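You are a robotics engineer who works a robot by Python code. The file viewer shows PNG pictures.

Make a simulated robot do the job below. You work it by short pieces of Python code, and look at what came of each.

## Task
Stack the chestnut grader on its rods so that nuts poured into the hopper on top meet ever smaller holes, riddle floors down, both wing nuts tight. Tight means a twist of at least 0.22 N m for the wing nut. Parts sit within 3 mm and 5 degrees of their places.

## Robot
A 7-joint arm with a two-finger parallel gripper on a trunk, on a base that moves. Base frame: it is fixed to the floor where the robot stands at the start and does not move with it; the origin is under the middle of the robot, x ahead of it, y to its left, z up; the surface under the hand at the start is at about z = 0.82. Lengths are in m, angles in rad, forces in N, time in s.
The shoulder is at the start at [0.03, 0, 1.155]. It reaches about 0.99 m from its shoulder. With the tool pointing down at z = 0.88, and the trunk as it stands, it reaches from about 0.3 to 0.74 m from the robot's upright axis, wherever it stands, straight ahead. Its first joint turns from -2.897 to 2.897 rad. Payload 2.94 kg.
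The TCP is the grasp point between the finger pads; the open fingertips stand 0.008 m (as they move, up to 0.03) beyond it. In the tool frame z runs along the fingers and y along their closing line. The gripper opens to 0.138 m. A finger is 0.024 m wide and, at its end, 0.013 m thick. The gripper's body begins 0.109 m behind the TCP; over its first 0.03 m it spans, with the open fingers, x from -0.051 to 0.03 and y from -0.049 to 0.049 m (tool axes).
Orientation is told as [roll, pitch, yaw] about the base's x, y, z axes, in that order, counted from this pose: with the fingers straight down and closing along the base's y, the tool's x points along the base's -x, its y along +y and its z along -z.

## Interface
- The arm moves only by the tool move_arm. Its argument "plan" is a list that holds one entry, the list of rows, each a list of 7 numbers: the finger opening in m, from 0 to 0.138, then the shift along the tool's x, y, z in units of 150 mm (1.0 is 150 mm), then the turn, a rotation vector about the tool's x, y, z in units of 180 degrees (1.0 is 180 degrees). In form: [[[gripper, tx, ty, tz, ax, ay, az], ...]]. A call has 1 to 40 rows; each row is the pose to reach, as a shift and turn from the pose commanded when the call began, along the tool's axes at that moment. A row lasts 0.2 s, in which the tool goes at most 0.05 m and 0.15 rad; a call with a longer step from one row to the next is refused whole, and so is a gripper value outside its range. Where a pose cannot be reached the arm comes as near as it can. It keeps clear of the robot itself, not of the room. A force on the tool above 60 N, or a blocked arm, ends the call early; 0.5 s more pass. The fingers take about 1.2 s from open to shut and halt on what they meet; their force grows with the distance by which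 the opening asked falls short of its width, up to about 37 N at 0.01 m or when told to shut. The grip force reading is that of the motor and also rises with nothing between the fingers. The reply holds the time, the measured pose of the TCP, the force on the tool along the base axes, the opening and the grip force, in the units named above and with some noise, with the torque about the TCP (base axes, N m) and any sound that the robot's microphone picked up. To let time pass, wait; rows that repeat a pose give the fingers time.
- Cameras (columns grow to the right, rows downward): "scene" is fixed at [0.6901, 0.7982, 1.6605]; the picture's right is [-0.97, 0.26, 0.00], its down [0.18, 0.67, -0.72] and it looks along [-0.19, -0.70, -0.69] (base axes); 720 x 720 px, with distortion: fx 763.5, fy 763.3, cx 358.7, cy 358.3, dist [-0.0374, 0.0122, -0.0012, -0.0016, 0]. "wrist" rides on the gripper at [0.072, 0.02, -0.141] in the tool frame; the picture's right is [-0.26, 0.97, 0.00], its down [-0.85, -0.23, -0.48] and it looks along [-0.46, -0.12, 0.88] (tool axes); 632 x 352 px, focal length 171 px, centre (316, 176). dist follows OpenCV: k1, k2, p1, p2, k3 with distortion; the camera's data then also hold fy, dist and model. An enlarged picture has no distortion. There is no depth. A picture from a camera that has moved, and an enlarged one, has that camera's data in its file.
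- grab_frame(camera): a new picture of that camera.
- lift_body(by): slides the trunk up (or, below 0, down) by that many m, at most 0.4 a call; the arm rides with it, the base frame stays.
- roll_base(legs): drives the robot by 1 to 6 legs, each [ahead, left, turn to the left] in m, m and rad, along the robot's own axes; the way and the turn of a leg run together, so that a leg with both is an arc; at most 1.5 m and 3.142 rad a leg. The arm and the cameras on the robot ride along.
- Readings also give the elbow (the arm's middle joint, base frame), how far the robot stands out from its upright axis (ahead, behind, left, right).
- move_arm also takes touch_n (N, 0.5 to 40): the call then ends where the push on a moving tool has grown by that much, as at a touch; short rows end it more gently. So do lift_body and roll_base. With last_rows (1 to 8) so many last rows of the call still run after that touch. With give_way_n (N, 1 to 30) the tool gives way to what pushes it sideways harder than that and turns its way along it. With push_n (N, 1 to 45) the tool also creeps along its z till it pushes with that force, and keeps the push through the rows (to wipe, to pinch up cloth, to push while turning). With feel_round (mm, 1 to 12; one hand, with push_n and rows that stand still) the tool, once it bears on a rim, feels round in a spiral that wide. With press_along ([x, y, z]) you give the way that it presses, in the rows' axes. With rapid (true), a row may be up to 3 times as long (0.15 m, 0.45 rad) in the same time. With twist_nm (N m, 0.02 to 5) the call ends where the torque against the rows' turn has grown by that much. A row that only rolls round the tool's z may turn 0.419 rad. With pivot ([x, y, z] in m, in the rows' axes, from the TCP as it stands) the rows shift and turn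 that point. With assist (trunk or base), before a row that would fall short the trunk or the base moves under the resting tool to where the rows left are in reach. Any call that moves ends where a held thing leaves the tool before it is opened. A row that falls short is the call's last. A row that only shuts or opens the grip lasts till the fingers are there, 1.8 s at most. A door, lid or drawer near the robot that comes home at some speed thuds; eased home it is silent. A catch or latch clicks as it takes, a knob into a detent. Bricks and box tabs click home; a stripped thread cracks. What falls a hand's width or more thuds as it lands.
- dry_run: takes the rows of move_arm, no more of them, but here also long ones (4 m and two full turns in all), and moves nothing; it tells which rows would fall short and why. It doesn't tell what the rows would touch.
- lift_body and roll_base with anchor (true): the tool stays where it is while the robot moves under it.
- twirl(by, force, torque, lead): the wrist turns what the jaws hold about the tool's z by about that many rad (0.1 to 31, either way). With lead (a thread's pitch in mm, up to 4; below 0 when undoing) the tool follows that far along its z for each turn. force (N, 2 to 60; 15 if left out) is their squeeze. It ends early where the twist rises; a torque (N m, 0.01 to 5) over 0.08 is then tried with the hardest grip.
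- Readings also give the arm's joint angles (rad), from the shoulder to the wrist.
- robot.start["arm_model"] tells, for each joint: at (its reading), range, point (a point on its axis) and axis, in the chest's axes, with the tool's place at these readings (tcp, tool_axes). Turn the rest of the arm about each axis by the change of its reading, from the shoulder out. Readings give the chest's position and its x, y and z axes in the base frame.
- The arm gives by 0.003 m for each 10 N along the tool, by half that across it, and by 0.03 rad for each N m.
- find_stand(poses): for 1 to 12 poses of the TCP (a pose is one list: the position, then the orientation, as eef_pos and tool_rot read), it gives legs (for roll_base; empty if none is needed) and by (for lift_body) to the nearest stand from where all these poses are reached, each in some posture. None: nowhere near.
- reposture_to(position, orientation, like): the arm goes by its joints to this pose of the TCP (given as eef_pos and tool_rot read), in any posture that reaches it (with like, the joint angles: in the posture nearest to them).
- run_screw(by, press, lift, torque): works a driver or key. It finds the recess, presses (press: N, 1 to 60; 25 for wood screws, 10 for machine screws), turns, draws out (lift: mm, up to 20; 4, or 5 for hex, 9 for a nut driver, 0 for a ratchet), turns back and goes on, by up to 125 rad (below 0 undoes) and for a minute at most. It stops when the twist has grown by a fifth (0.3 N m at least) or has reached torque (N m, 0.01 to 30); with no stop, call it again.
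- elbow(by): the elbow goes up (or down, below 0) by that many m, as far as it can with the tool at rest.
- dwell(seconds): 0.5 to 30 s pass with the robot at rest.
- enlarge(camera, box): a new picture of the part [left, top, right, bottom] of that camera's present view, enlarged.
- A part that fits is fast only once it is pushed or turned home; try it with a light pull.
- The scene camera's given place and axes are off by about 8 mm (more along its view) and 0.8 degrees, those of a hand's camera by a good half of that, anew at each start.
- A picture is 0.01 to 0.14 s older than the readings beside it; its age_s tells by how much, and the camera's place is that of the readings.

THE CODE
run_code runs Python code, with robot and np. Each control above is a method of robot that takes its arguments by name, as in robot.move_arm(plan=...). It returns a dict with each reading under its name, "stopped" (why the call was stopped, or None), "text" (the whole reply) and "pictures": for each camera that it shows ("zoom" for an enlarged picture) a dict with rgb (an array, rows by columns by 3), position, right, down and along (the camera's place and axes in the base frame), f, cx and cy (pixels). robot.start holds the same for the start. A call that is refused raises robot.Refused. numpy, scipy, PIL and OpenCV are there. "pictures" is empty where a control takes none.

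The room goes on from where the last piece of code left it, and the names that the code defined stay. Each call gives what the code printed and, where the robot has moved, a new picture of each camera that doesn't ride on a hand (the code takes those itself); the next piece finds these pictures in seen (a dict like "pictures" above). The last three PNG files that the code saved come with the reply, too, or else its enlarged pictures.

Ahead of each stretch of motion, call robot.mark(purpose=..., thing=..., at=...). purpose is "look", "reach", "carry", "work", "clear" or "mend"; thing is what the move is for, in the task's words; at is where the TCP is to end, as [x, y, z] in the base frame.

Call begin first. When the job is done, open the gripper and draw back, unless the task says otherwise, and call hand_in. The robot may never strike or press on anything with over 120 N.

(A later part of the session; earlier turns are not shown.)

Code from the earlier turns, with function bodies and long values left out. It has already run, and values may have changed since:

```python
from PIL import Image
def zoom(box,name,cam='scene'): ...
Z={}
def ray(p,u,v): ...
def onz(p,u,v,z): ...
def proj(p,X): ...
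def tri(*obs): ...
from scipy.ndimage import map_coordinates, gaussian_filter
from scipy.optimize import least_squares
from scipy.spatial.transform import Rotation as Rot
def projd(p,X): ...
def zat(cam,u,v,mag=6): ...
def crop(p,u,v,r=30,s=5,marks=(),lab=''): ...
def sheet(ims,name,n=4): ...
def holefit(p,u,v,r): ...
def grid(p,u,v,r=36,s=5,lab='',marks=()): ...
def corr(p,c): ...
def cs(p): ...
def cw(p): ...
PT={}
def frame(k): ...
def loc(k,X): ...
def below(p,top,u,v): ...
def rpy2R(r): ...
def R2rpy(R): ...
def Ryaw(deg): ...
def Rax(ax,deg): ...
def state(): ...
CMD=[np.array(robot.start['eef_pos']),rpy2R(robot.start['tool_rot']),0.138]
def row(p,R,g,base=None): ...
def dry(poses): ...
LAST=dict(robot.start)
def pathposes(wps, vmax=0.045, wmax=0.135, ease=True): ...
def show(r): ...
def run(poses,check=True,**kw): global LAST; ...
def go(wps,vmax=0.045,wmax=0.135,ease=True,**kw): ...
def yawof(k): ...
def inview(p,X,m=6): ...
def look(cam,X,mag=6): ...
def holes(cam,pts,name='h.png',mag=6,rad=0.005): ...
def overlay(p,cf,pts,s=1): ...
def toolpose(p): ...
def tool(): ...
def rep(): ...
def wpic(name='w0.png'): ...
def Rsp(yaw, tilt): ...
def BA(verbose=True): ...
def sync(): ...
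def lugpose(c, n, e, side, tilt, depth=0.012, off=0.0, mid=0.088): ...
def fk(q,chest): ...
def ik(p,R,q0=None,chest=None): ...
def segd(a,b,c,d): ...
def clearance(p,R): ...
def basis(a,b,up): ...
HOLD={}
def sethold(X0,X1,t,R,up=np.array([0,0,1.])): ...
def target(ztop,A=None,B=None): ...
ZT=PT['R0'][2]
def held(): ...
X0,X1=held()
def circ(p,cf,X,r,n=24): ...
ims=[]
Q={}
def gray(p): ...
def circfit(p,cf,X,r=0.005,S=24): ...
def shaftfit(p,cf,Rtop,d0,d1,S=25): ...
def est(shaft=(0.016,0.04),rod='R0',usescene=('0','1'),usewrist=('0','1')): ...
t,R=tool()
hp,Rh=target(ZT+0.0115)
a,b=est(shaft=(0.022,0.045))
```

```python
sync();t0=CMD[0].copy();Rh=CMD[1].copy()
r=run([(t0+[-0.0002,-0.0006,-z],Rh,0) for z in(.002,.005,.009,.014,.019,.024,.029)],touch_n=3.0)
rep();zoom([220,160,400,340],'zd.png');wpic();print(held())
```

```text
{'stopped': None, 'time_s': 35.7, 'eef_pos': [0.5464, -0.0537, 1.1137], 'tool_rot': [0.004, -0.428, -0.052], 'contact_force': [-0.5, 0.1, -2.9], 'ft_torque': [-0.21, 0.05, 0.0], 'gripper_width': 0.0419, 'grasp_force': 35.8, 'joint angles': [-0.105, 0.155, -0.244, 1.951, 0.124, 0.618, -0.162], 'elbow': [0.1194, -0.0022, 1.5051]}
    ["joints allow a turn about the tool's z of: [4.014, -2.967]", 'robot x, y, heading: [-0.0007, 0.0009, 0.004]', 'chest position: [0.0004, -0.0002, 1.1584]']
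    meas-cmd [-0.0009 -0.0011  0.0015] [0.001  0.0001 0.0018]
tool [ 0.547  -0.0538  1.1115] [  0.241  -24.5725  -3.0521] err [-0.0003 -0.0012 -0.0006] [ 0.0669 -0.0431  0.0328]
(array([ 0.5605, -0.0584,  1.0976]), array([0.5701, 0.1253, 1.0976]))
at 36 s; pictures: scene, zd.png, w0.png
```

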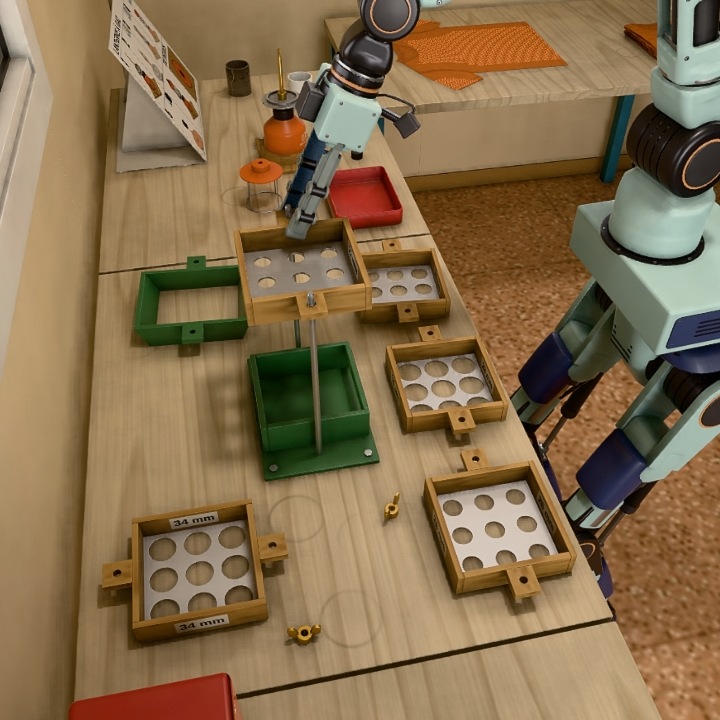

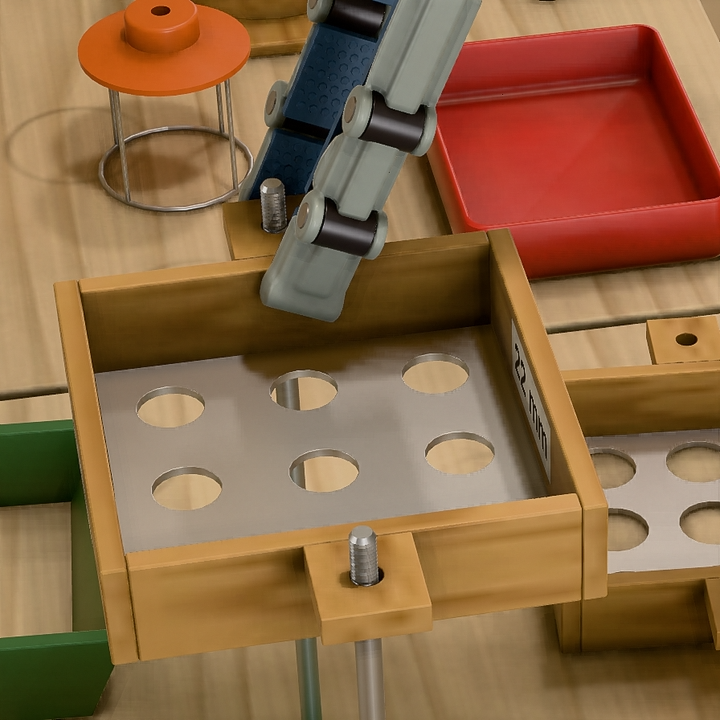

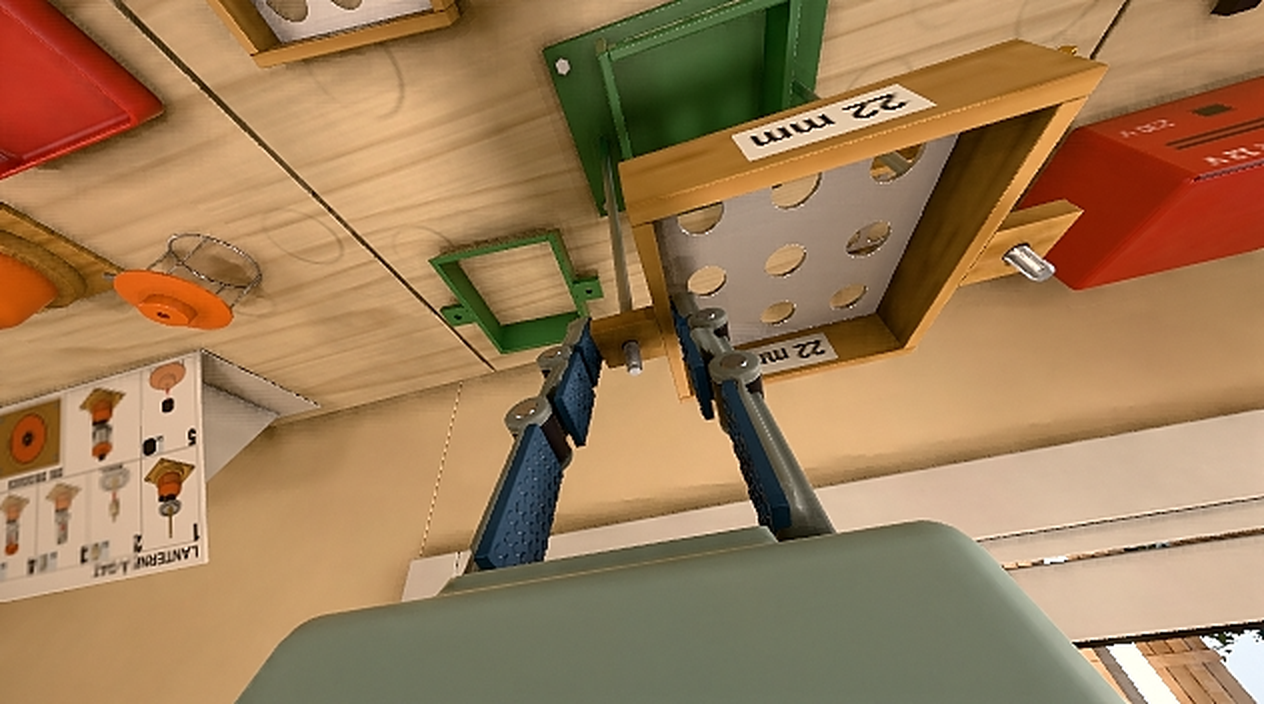

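```python
sync();t0=CMD[0].copy();Rh=CMD[1].copy()
r=go([(t0+[0.0002,0.0004,-0.10],Rh,0)],vmax=0.012)
rep();zoom([230,150,400,320],'zd.png');print(held())
p=cs(Z['base'])
for zz in (0.874,0.876,0.878):
    print(zz,[np.round(loc('R',onz(p,*uv,zz))[:2],4) for uv in [(68,111),(511,50),(604,365),(122,446)]])
```

```text
{'stopped': None, 'time_s': 38.2, 'eef_pos': [0.5466, -0.0519, 1.0121], 'tool_rot': [0.004, -0.428, -0.052], 'contact_force': [-0.3, -0.1, -2.2], 'ft_torque': [-0.21, 0.06, 0.0], 'gripper_width': 0.0419, 'grasp_force': 35.8, 'joint angles': [-0.037, 0.311, -0.176, 2.075, 0.255, 0.342, -0.29], 'elbow': [0.1735, -0.001, 1.4901]}
    ["joints allow a turn about the tool's z of: [4.014, -4.014]", 'robot x, y, heading: [-0.0007, 0.0009, 0.004]', 'chest position: [0.0004, -0.0002, 1.1584]']
    meas-cmd [-0.0006  0.0015  0.0006] [-0.0001  0.0009  0.0012]
tool [ 0.5462 -0.0533  1.0109] [  0.1678 -24.473   -3.136 ] err [-0.001   0.     -0.0006] [-0.0611  0.103  -0.1143]
(array([ 0.5596, -0.058 ,  0.997 ]), array([0.5696, 0.1257, 0.9967]))
0.874 [array([ 0.0747, -0.078 ]), array([-0.075 , -0.0772]), array([-0.0751,  0.0692]), array([0.074 , 0.0716])]
0.876 [array([ 0.0747, -0.0759]), array([-0.0746, -0.0751]), array([-0.0747,  0.071 ]), array([0.074 , 0.0733])]
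0.878 [array([ 0.0747, -0.0738]), array([-0.0742, -0.0729]), array([-0.0742,  0.0728]), array([0.074 , 0.0751])]
at 38 s; pictures: scene, zd.png
```

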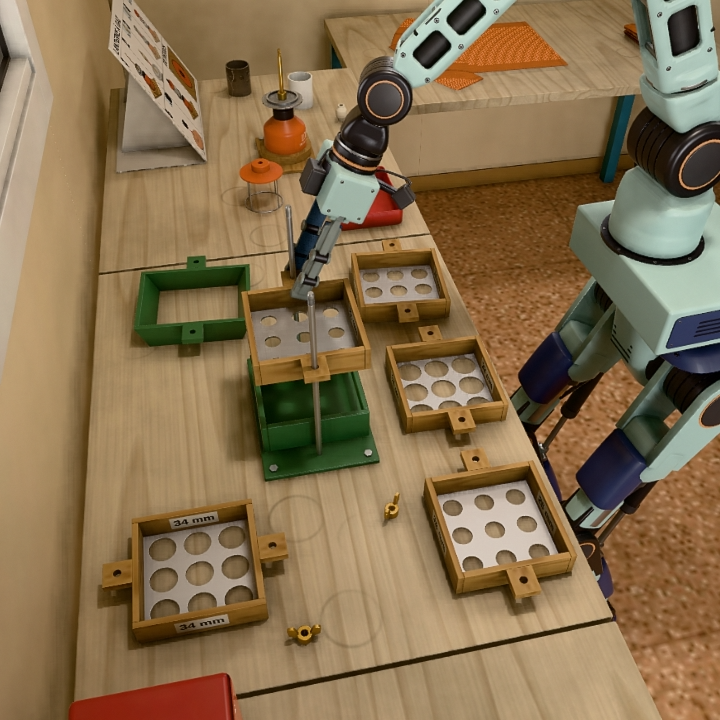

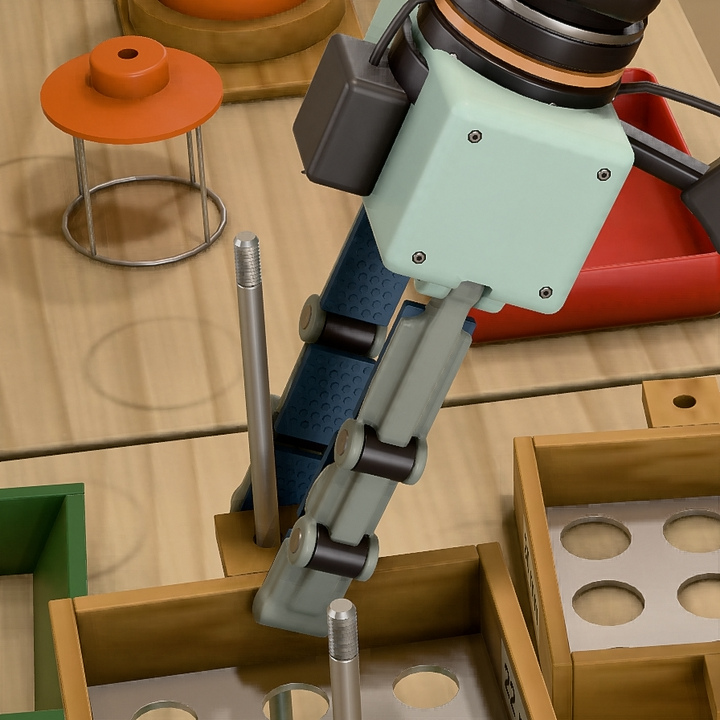

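```python
sync();t0=CMD[0].copy();Rh=CMD[1].copy()
r=go([(t0+[0.0008,0.0002,-0.073],Rh,0)],vmax=0.011)
rep();print(held())
t0=CMD[0].copy()
r=run([(t0+[0,0,-z],Rh,0) for z in np.arange(0.003,0.0181,0.0025)],touch_n=3.0)
rep();zoom([220,290,400,470],'zd.png');print(held())
```

```text
{'stopped': None, 'time_s': 40.0, 'eef_pos': [0.5468, -0.0531, 0.9388], 'tool_rot': [0.004, -0.428, -0.052], 'contact_force': [-0.5, 0.1, -2.5], 'ft_torque': [-0.2, 0.07, 0.0], 'gripper_width': 0.0419, 'grasp_force': 35.6, 'joint angles': [0.079, 0.463, -0.045, 2.114, 0.342, 0.147, -0.389], 'elbow': [0.2225, -0.0183, 1.464]}
    ["joints allow a turn about the tool's z of: [4.189, -4.014]", 'robot x, y, heading: [-0.0007, 0.0009, 0.004]', 'chest position: [0.0006, -0.0002, 1.1584]']
    meas-cmd [-0.0002  0.      0.0009] [ 0.0009 -0.0009  0.0032]
tool [ 0.5484 -0.0539  0.9392] [  0.2891 -24.4794  -3.0763] err [ 0.0014 -0.0008  0.0013] [ 0.1099 -0.0125  0.1099]
(array([ 0.5618, -0.0585,  0.9253]), array([0.5714, 0.1252, 0.9254]))
{'stopped': "stopped in row 6: the force on the tool changed by as much as was asked; the commanded pose now lies on the row's line, as far along as the tool got", 'time_s': 41.7, 'eef_pos': [0.5481, -0.0537, 0.9284], 'tool_rot': [0.003, -0.43, -0.054], 'contact_force': [-0.3, 0.2, -2.8], 'ft_torque': [-0.17, 0.01, -0.04], 'gripper_width': 0.0419, 'grasp_force': 35.4, 'joint angles': [0.099, 0.487, -0.021, 2.115, 0.347, 0.119, -0.4], 'elbow': [0.2243, -0.0231, 1.462]}
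    ["joints allow a turn about the tool's z of: [4.189, -4.014]", 'robot x, y, heading: [-0.0007, 0.0009, 0.004]', 'chest position: [0.0005, -0.0002, 1.1584]', "stopped in row 6: the force on the tool changed by as much as was asked; the commanded pose now lies on the row's line, as far along as the tool got"]
    meas-cmd [0. 0. 0.] [0. 0. 0.]
tool [ 0.5472 -0.054   0.9283] [  0.219  -24.5665  -3.0538] err [-0.0009 -0.0003 -0.0001] [0.0465 0.0683 0.0598]
(array([ 0.5606, -0.0587,  0.9144]), array([0.5703, 0.1251, 0.9143]))
at 42 s; pictures: scene, zd.png
```

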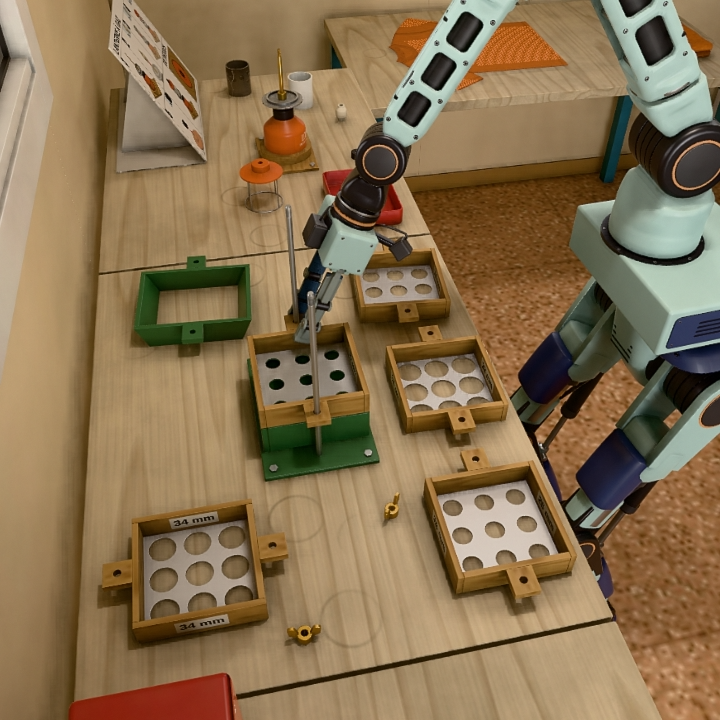

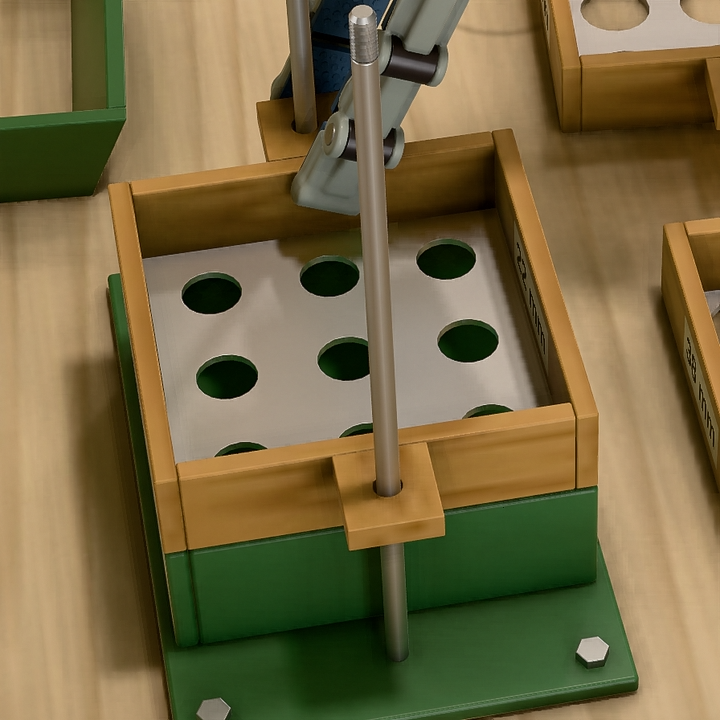

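```python
sync();t0=CMD[0].copy();Rh=CMD[1].copy()
c,n,e=frame('A');g,Rg=lugpose(c,n,e,-1,23,0.013,0.002);print(g)
back=t0-0.06*Rh[:,2]
robot.mark(purpose='clear',thing='22 mm riddle',at=back.tolist())
r=run([(t0+[0,0,-0.0005],Rh,0.058)])
wps=[(back,Rh,0.058),(np.array([0.44,0.06,0.99]),Rg,0.058),(g+[0,0,0.06],Rg,0.058),(g+[0,0,0.03],Rg,0.058)]
ps=pathposes(wps,vmax=0.04)
q=np.array(LAST['joint angles'])
for p_,R_,_ in ps: q,er=ik(p_,R_,q);print(p_,np.round(q,2),round(er,4))
print(robot.dry_run(plan=[[row(*a) for a in ps]])['text'])
```

```text
[0.3621 0.216  0.8707]
{'stopped': None, 'time_s': 42.3, 'eef_pos': [0.548, -0.053, 0.9274], 'tool_rot': [0.003, -0.43, -0.054], 'contact_force': [0.2, -0.3, -1.4], 'ft_torque': [0.03, 0.01, 0.04], 'gripper_width': 0.058, 'grasp_force': 0.1, 'joint angles': [0.096, 0.489, -0.024, 2.115, 0.347, 0.117, -0.398], 'elbow': [0.2294, -0.0229, 1.4579]}
    ["joints allow a turn about the tool's z of: [4.189, -4.014]", 'robot x, y, heading: [-0.0007, 0.0009, 0.004]', 'chest position: [0.0003, -0.0003, 1.1585]']
    meas-cmd [ 0.0008  0.001  -0.0004] [-0.0008 -0.0012 -0.001 ]
[ 0.5408 -0.0539  0.9488] [ 0.09  0.43 -0.04  2.14  0.32  0.15 -0.37] 0.0
[ 0.5222 -0.0529  0.9829] [ 0.07  0.32 -0.07  2.18  0.25  0.22 -0.3 ] 0.0
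[ 0.4932 -0.0274  0.9873] [-0.02  0.25 -0.09  2.27  0.14  0.21 -0.14] 0.0
[0.4714 0.0059 0.989 ] [-0.15  0.2  -0.13  2.33 -0.05  0.2   0.14] 0.0
[0.4514 0.0404 0.9899] [-0.27  0.16 -0.13  2.38 -0.28  0.22  0.46] 0.0
[0.4314 0.0749 0.9894] [-0.36  0.13 -0.1   2.41 -0.49  0.24  0.79] 0.0
[0.4129 0.1098 0.9848] [-0.46  0.13 -0.06  2.44 -0.68  0.27  1.08] 0.0
[0.3955 0.1448 0.9768] [-0.56  0.16 -0.03  2.44 -0.82  0.29  1.34] 0.0
[0.3791 0.1791 0.9649] [-0.67  0.2  -0.02  2.43 -0.93  0.32  1.57] 0.0
[0.3648 0.21   0.9447] [-0.78  0.28 -0.02  2.41 -1.05  0.33  1.8 ] 0.0
[0.3621 0.216  0.9147] [-0.83  0.37 -0.05  2.41 -1.3   0.29  2.09] 0.0
[0.3621 0.216  0.9007] [-0.81  0.42 -0.04  2.41 -1.45  0.28  2.24] 0.0
every row is in reach
at 42 s; pictures: scene
```

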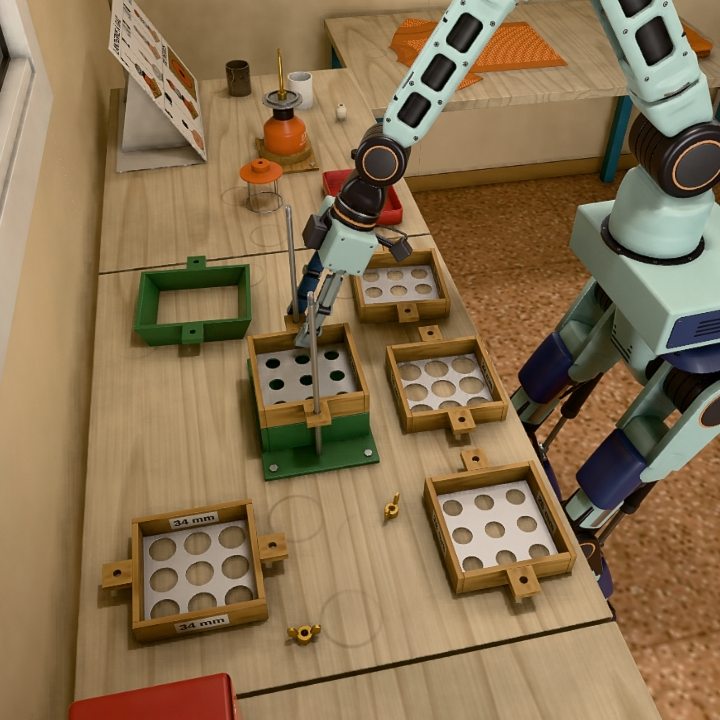

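```python
robot.mark(purpose='reach',thing='26 mm riddle',at=g.tolist())
wps=[(back,Rh,0.058),(np.array([0.44,0.06,0.99]),Rg,0.058),(g+[0,0,0.06],Rg,0.058),(g+[0,0,0.026],Rg,0.058)]
r=go(wps,vmax=0.04)
rep();wpic()
def ontable(k,z=None):
    z=PT[k+'0'][2] if z is None else z;out=[];ims=[]
    for i in '01':
        X=PT[k+i].copy();p,u,v=look('wrist',X,5);c_,mk,sc=circfit(p,cw,X)
        Y=onz(cw(p),*c_,z);out.append(Y);print(k,i,Y,np.round((Y-X)*1000,1),round(sc,2));ims.append(grid(p,u,v,r=60,s=3,lab=k+i,marks=list(mk[::2])))
    sheet(ims,'e.png');return out
ontable('A')
```

```text
{'stopped': None, 'time_s': 45.4, 'eef_pos': [0.3622, 0.2189, 0.8968], 'tool_rot': [-0.003, -0.4, -0.061], 'contact_force': [-0.6, -0.1, 0.1], 'ft_torque': [0.0, -0.05, -0.02], 'gripper_width': 0.0581, 'grasp_force': 0.1, 'joint angles': [-1.358, 0.515, -0.632, 2.405, -0.283, 0.052, 1.168], 'elbow': [0.0888, 0.1897, 1.4573]}
    ["joints allow a turn about the tool's z of: [3.491, -5.236]", 'robot x, y, heading: [-0.0007, 0.0009, 0.004]', 'chest position: [0.0002, -0.0003, 1.1585]']
    meas-cmd [0.0001 0.0029 0.0001] [-0.0027  0.0016 -0.0042]
tool [0.3633 0.2176 0.8973] [ -0.1125 -22.9378  -3.4373] err [0.0012 0.0016 0.0006] [-0.0997  0.0682 -0.1599]
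A 0 [0.3784 0.2114 0.8561] [2.8 0.3 0. ] 0.91
A 1 [0.3889 0.3955 0.8561] [ 2.7  0.6 -0. ] 0.97
at 45 s; pictures: scene, w0.png, e.png
```

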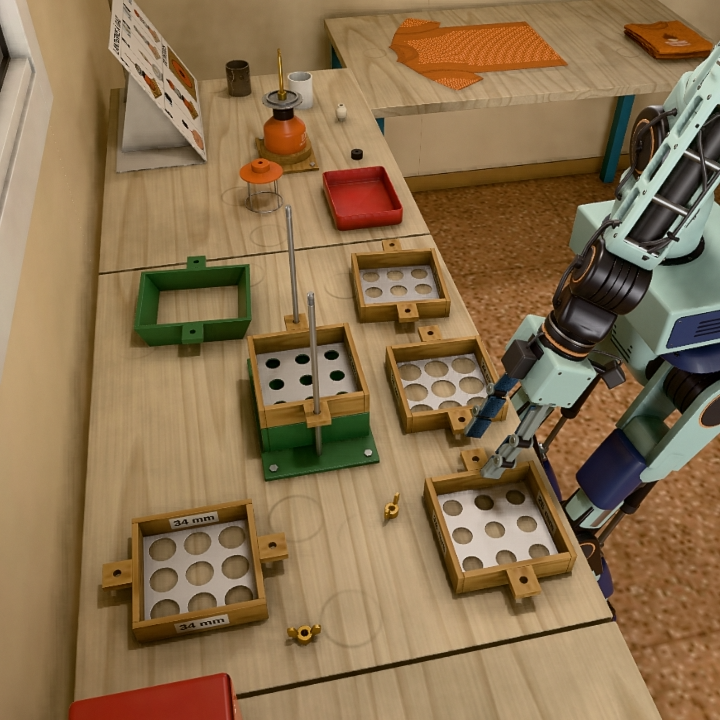

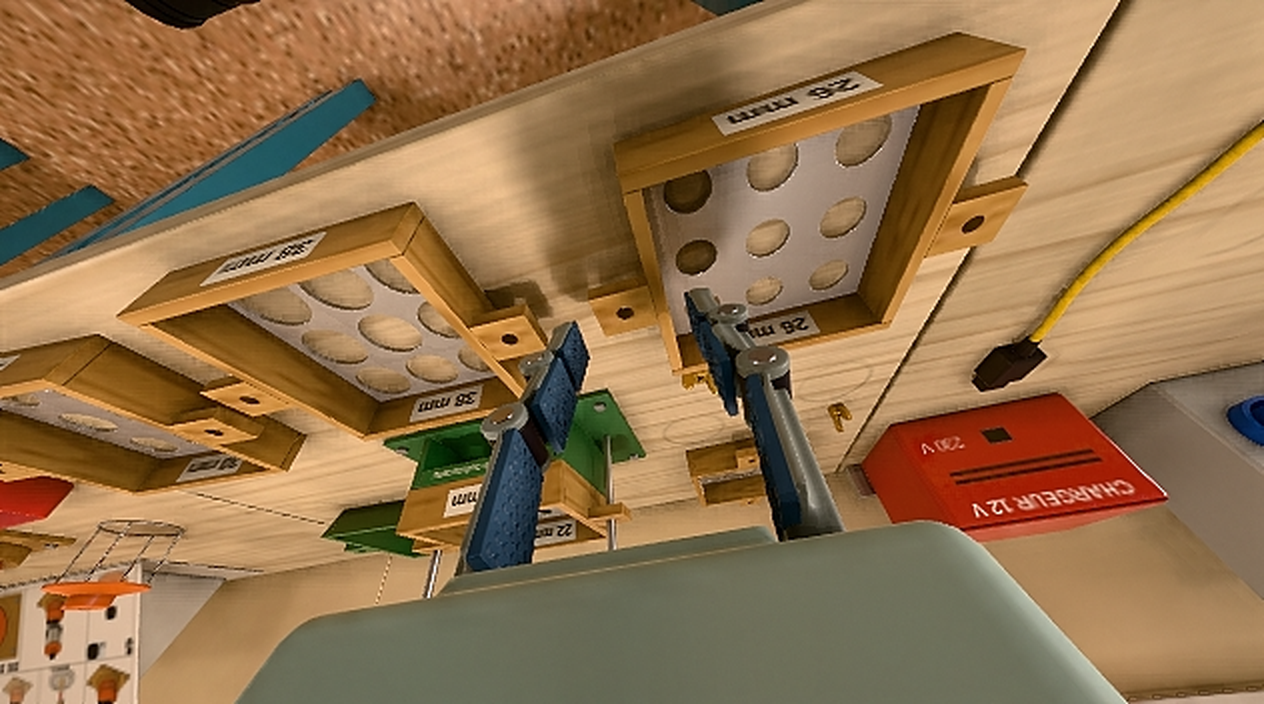

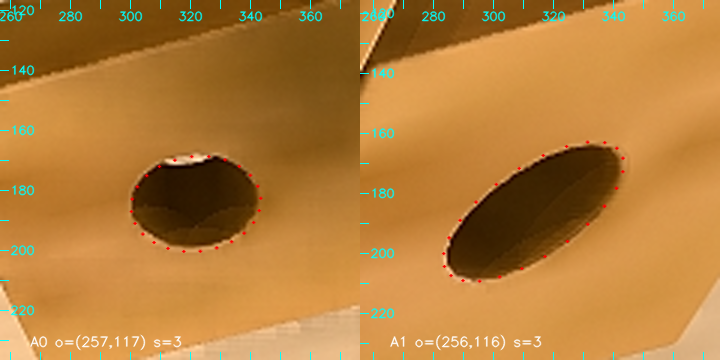

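```python
def grasp(g,Rg,op=0.058):
    sync()
    r=run(pathposes([(g,Rg,op)],vmax=0.014)+[(g,Rg,0.0)]);return rep()
tg,Rtg=grasp(g+[0.002,0,0],Rg)
a,b=ontable('A')
print(Rtg.T@(a-tg),Rtg.T@(b-tg))
p,u,v=look('wrist',tg+Rtg@[0,0,0.01],4);Image.fromarray(p['rgb']).save('f.png')
```

```text
{'stopped': None, 'time_s': 47.5, 'eef_pos': [0.3634, 0.2152, 0.8716], 'tool_rot': [-0.001, -0.4, -0.059], 'contact_force': [0.6, -0.3, 0.0], 'ft_torque': [0.04, -0.04, 0.08], 'gripper_width': 0.0421, 'grasp_force': 36.1, 'joint angles': [-1.316, 0.6, -0.593, 2.403, -0.264, -0.033, 1.175], 'elbow': [0.1056, 0.217, 1.4374]}
    ["joints allow a turn about the tool's z of: [3.491, -5.585]", 'robot x, y, heading: [-0.0007, 0.0009, 0.004]', 'chest position: [0.0003, -0.0002, 1.1584]']
    meas-cmd [-0.0007 -0.0008  0.0009] [-0.0008  0.0015 -0.0014]
tool [0.3635 0.2156 0.8696] [ -0.1269 -22.9904  -3.3243] err [-0.0006 -0.0004 -0.0012] [-0.1161  0.0163 -0.0526]
A 0 [0.3759 0.2107 0.8561] [ 0.3 -0.5  0. ] 0.98
A 1 [0.3857 0.3928 0.8561] [-0.5 -2.1 -0. ] 0.95
[-0.0064 -0.0042  0.0174] [-0.0057  0.1782  0.0166]
at 48 s; pictures: scene, e.png, f.png
```

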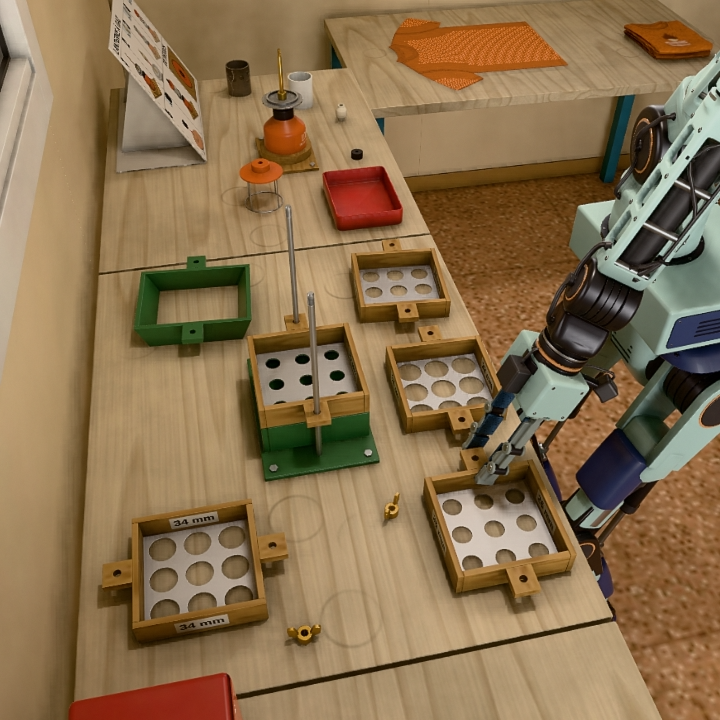

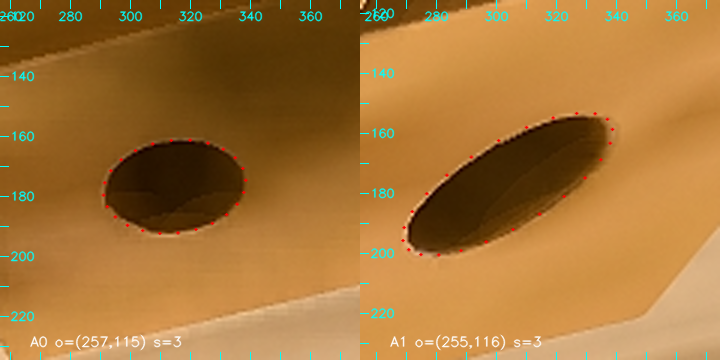

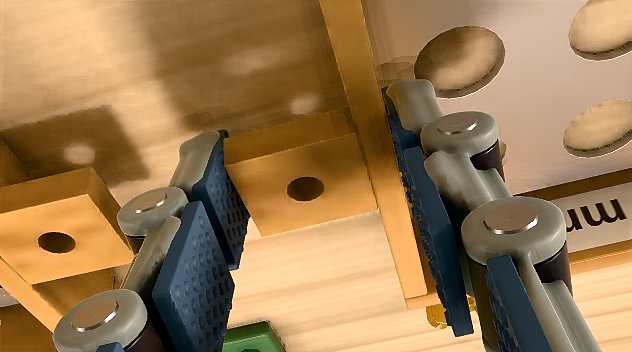

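```python
HOLD.update(a=np.array([-0.0066,-0.0042,0.0178]),b=np.array([-0.0064,0.1798,0.0187]),up=Rtg.T@np.array([0,0,1.]))
hp,Rh=target(ZT+0.015);print(hp,np.degrees(R2rpy(Rh)))
sync();t0=CMD[0].copy()
robot.mark(purpose='carry',thing='26 mm riddle',at=[float(hp[0]),float(hp[1]),0.964])
wps=[(t0+[0.001,-0.001,0.06],CMD[1].copy(),0),(np.array([0.405,0.11,1.11]),Rh,0),(np.array([0.45,0.0,1.177]),Rh,0),(np.array([hp[0]-0.02,hp[1],1.178]),Rh,0),(hp+[0,0,0.018],Rh,0)]
ps=pathposes(wps,vmax=0.034)+[(hp+[0,0,z],Rh,0) for z in(0.011,0.005,0)]
r=run(ps);rep();a,b=est(shaft=(0.022,0.045))
```

```text
[ 0.5478 -0.0529  1.1433] [  0.3067 -22.9906  -3.1542]
{'stopped': None, 'time_s': 52.5, 'eef_pos': [0.5485, -0.0521, 1.1439], 'tool_rot': [0.0, -0.401, -0.05], 'contact_force': [0.0, 1.0, -1.6], 'ft_torque': [-0.2, 0.04, -0.01], 'gripper_width': 0.0421, 'grasp_force': 35.8, 'joint angles': [-1.951, -0.36, -1.84, 1.864, -0.52, 0.82, 0.361], 'elbow': [0.1086, -0.1139, 1.4907]}
    ["joints allow a turn about the tool's z of: [2.967, -3.84]", 'robot x, y, heading: [-0.0007, 0.0009, 0.004]', 'chest position: [0.0004, -0.0001, 1.1584]']
    meas-cmd [0.0007 0.0008 0.0006] [-0.0049  0.0005  0.003 ]
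tool [ 0.5479 -0.0532  1.1446] [  0.1559 -23.0663  -2.8409] err [ 0.     -0.0003  0.0013] [-0.1425 -0.0683  0.2544]
rod seen off by [-0.0002 -0.0008  0.    ] 0.78
holes [ 0.5616 -0.057   1.1299] [0.57   0.1269 1.1304] cost 2.8 
 hole-rod mm [ 0.9911  0.8184 15.4426] [-0.5967  0.7482 15.8795]
at 52 s; pictures: scene, e.png
```

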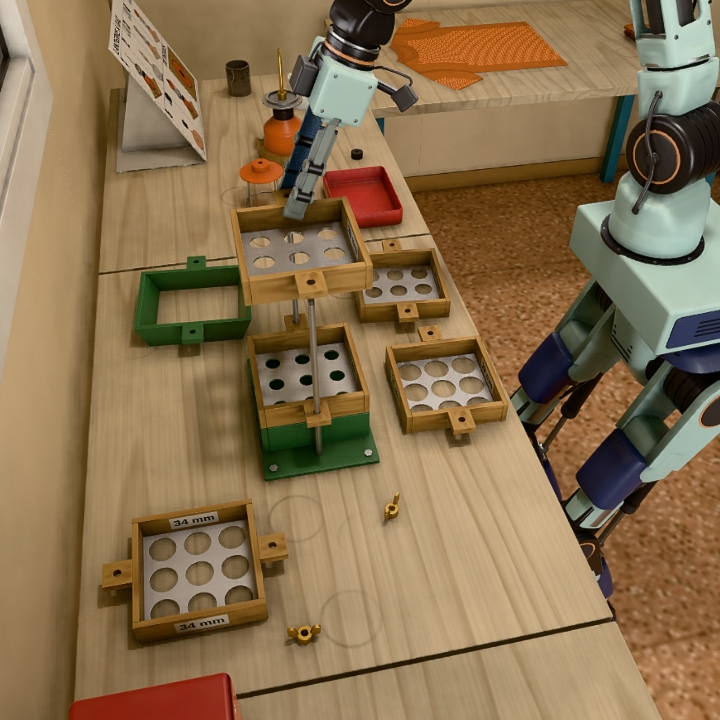

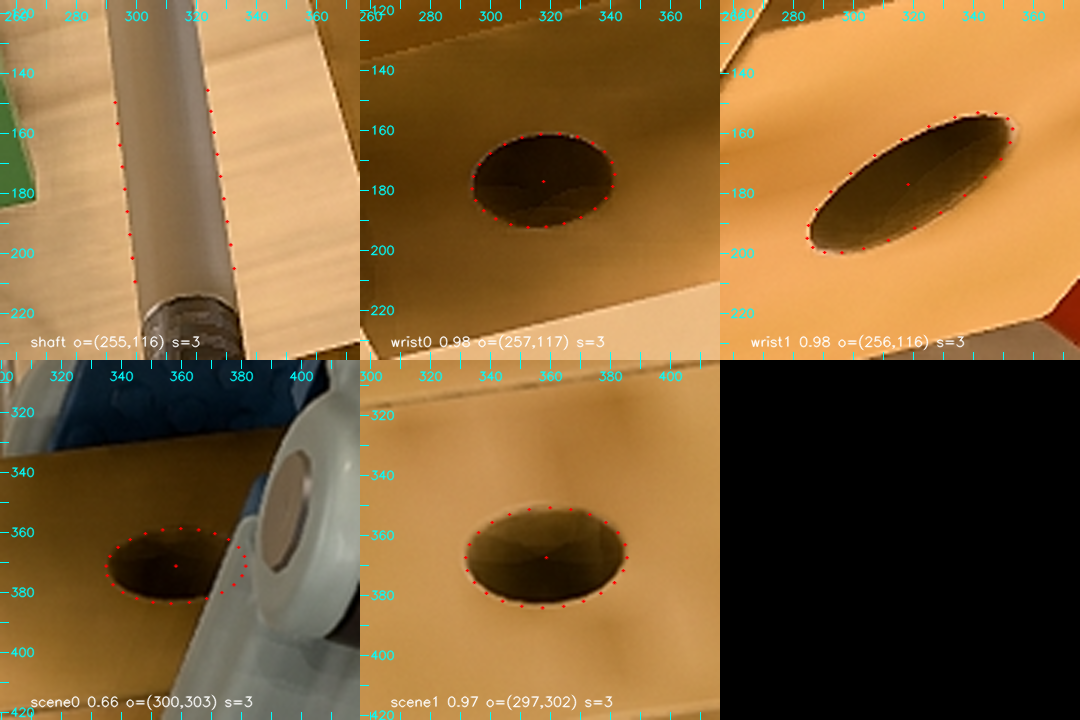

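```python
def thread(a,b,depth=0.017,touch=3.0,gain=1.0):
    t,R=tool();HOLD['a'],HOLD['b']=R.T@(a-t),R.T@(b-t);sync()
    z0=(a[2]+b[2])/2;hp,Rh=target(z0);print('trim',np.round((hp-t)*1000,1),np.degrees(Rot.from_matrix(Rh@R.T).as_rotvec()))
    tot=z0-(ZT-depth);zs=[.001,.003,.005]+list(np.arange(.008,tot,.0045))+[tot]
    r=run([(hp-[0,0,z],Rh,0) for z in zs],touch_n=touch);rep();print(held());return r
r=thread(a,b);zoom([220,160,400,340],'zd.png');
```

```text
trim [-0.9 -0.6  0.2] [-0.1361  0.0835 -0.4924]
{'stopped': None, 'time_s': 54.8, 'eef_pos': [0.5472, -0.053, 1.1108], 'tool_rot': [-0.002, -0.402, -0.057], 'contact_force': [0.5, 0.0, -2.0], 'ft_torque': [-0.22, 0.05, 0.0], 'gripper_width': 0.0421, 'grasp_force': 35.4, 'joint angles': [-2.004, -0.382, -1.906, 1.927, -0.585, 0.744, 0.428], 'elbow': [0.1201, -0.1185, 1.4865]}
    ["joints allow a turn about the tool's z of: [2.793, -3.84]", 'robot x, y, heading: [-0.0007, 0.0009, 0.004]', 'chest position: [0.0005, -0.0002, 1.1584]']
    meas-cmd [ 0.0002  0.0008 -0.0014] [-0.0019 -0.0006 -0.0007]
tool [ 0.5467 -0.0542  1.1124] [ -0.0354 -23.0437  -3.3762] err [-0.0002 -0.0004  0.0002] [-0.0388 -0.0514 -0.1178]
(array([ 0.5604, -0.0582,  1.0978]), array([0.5707, 0.1256, 1.0976]))
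at 55 s; pictures: scene, zd.png
```

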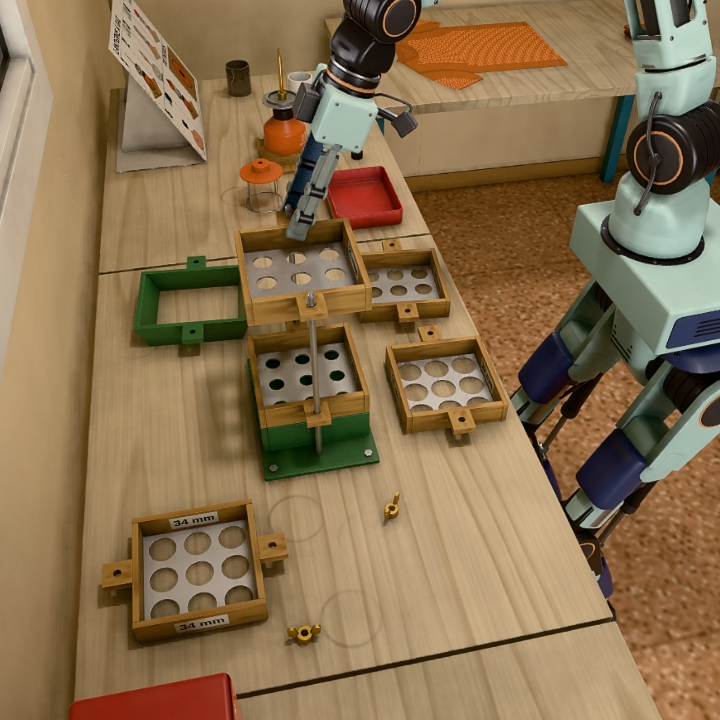

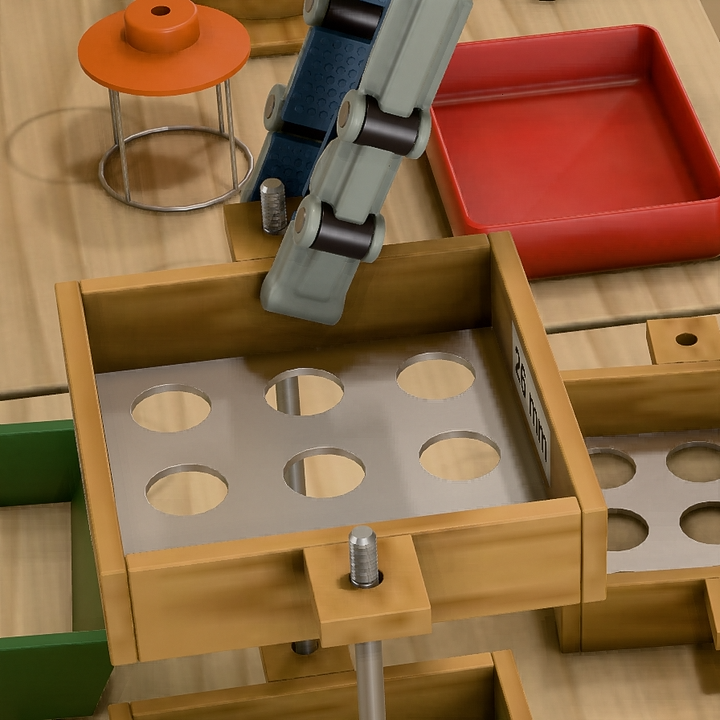

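```python
def slide(zseat):
    a,b=held();sync();t0=CMD[0].copy();Rh=CMD[1].copy()
    d=(a[2]+b[2])/2-zseat;lat=((PT['R0']+PT['R1'])-(a+b))/2*[0.6,0.6,0]
    r=go([(t0+lat+[0,0,-(d-0.008)],Rh,0)],vmax=0.013)
    if r['stopped']: return r
    t0=CMD[0].copy()
    r=run([(t0+[0,0,-z],Rh,0) for z in np.arange(0.003,0.0141,0.0022)],touch_n=3.0)
    rep();print(held());return r
r=slide(0.950);zoom([220,260,400,440],'zd.png');
```

```text
{'stopped': None, 'time_s': 57.7, 'eef_pos': [0.5471, -0.0514, 0.9717], 'tool_rot': [0.002, -0.403, -0.056], 'contact_force': [-0.7, 0.7, -2.5], 'ft_torque': [-0.22, 0.05, 0.03], 'gripper_width': 0.0421, 'grasp_force': 35.7, 'joint angles': [-2.299, -0.562, -2.258, 2.08, -1.045, 0.457, 0.838], 'elbow': [0.1899, -0.1418, 1.4483]}
    ["joints allow a turn about the tool's z of: [2.443, -4.014]", 'robot x, y, heading: [-0.0007, 0.0009, 0.004]', 'chest position: [0.0005, -0.0003, 1.1588]']
    meas-cmd [ 0.0003  0.0025 -0.0011] [ 0.0024 -0.0009  0.004 ]
{'stopped': "stopped in row 5: the force on the tool changed by as much as was asked; the commanded pose now lies on the row's line, as far along as the tool got", 'time_s': 59.3, 'eef_pos': [0.548, -0.0528, 0.9653], 'tool_rot': [0.001, -0.399, -0.056], 'contact_force': [0.6, -0.3, -1.9], 'ft_torque': [-0.19, 0.05, 0.0], 'gripper_width': 0.0421, 'grasp_force': 36.0, 'joint angles': [-2.272, -0.606, -2.218, 2.082, -1.133, 0.485, 0.904], 'elbow': [0.1919, -0.149, 1.4418]}
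    ["joints allow a turn about the tool's z of: [2.443, -4.014]", 'robot x, y, heading: [-0.0007, 0.0009, 0.004]', 'chest position: [0.0005, -0.0003, 1.1573]', "stopped in row 5: the force on the tool changed by as much as was asked; the commanded pose now lies on the row's line, as far along as the tool got"]
    meas-cmd [0. 0. 0.] [0. 0. 0.]
tool [ 0.5469 -0.0526  0.9641] [  0.1412 -22.9021  -3.3163] err [-0.0011  0.0002 -0.0012] [ 0.0749 -0.0454 -0.0751]
(array([ 0.5605, -0.0565,  0.9494]), array([0.5704, 0.1272, 0.9498]))
at 59 s; pictures: scene, zd.png
```

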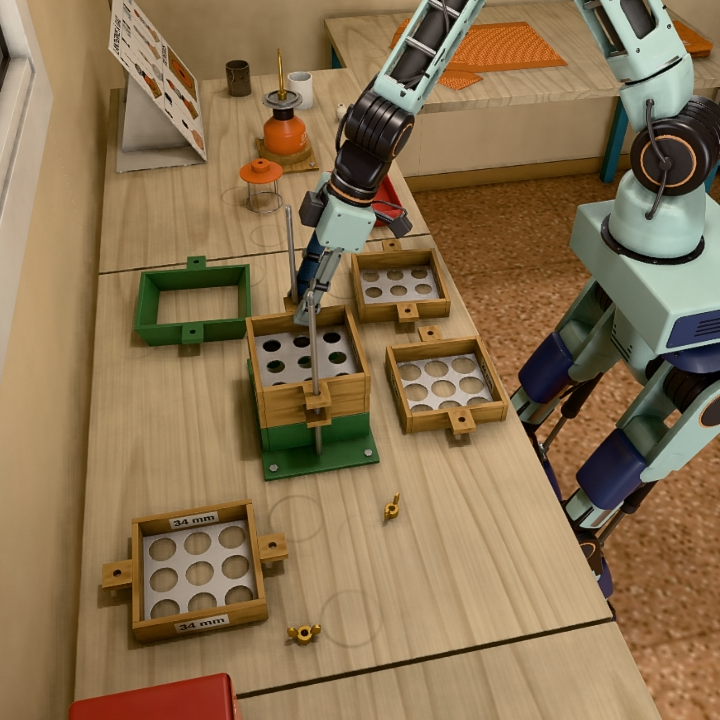

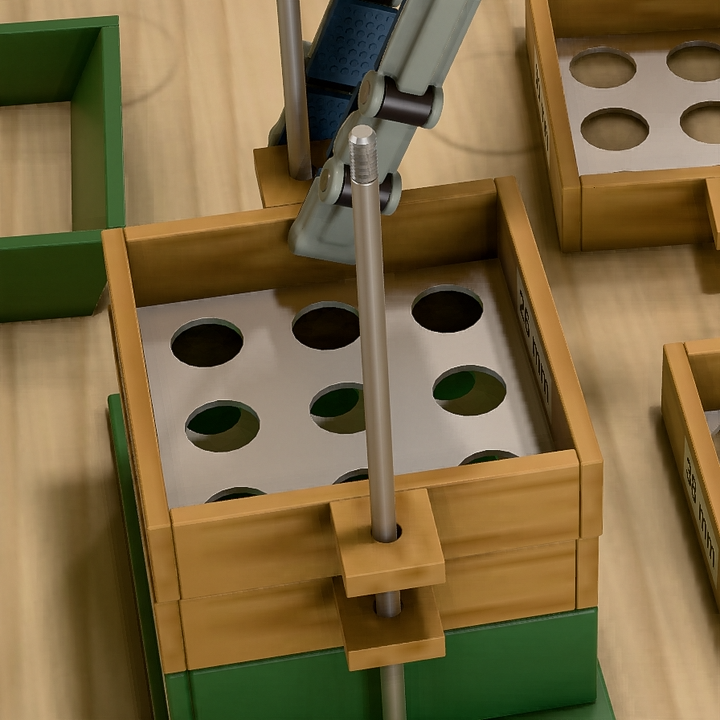

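```python
sync();t0=CMD[0].copy();Rh=CMD[1].copy()
c,n,e=frame('C');g,Rg=lugpose(c,n,e,-1,21,0.013,0.002);print(g)
back=t0-0.055*Rh[:,2]
wps=[(back,Rh,0.058),(np.array([0.43,-0.16,1.0]),Rg,0.058),(g+[0,0,0.06],Rg,0.058),(g+[0,0,0.026],Rg,0.058)]
ps=pathposes(wps,vmax=0.04)
print(robot.dry_run(plan=[[row(*a) for a in ps+[(g,Rg,0.058)]]])['text'])
robot.mark(purpose='clear',thing='26 mm riddle',at=back.tolist())
r=run([(t0,Rh,0.058)])
robot.mark(purpose='reach',thing='30 mm riddle',at=g.tolist())
r=run(ps);rep();wpic();a,b=ontable('C')
```

```text
[ 0.3315 -0.2803  0.8711]
every row is in reach
{'stopped': None, 'time_s': 59.9, 'eef_pos': [0.5481, -0.0529, 0.9655], 'tool_rot': [0.001, -0.399, -0.056], 'contact_force': [0.2, -0.4, 0.2], 'ft_torque': [-0.01, 0.05, -0.01], 'gripper_width': 0.0583, 'grasp_force': 0.6, 'joint angles': [-2.272, -0.606, -2.218, 2.08, -1.134, 0.485, 0.904], 'elbow': [0.1919, -0.149, 1.4418]}
    ['mean force: [0.12, -0.03, -0.74]', "joints allow a turn about the tool's z of: [2.443, -4.014]", 'robot x, y, heading: [-0.0007, 0.0009, 0.004]', 'chest position: [0.0003, -0.0003, 1.1573]']
    meas-cmd [ 0.0012 -0.0003  0.0014] [-0.0013  0.0008  0.0013]
{'stopped': None, 'time_s': 62.7, 'eef_pos': [0.3308, -0.2784, 0.8972], 'tool_rot': [0.002, -0.363, -0.155], 'contact_force': [0.7, 0.4, 0.3], 'ft_torque': [-0.03, 0.0, 0.0], 'gripper_width': 0.0579, 'grasp_force': 0.0, 'joint angles': [-1.447, -0.641, -2.257, 2.356, -1.22, 0.229, 0.356], 'elbow': [0.0273, -0.2345, 1.433]}
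    ["joints allow a turn about the tool's z of: [3.665, -3.491]", 'robot x, y, heading: [-0.0007, 0.0009, 0.004]', 'chest position: [0.0002, -0.0003, 1.1573]']
    meas-cmd [-0.0007  0.0019  0.0001] [ 0.0024  0.0032 -0.0029]
tool [ 0.3317 -0.2786  0.8968] [  0.1635 -20.8282  -8.9056] err [ 0.0002  0.0016 -0.0004] [ 0.1772  0.1465 -0.1753]
C 0 [ 0.3432 -0.2857  0.8561] [-0.3  0.5  0. ] 0.79
C 1 [ 0.3705 -0.1043  0.8561] [-0.7 -0.1 -0. ] 0.99
at 63 s; pictures: scene, w0.png, e.png
```

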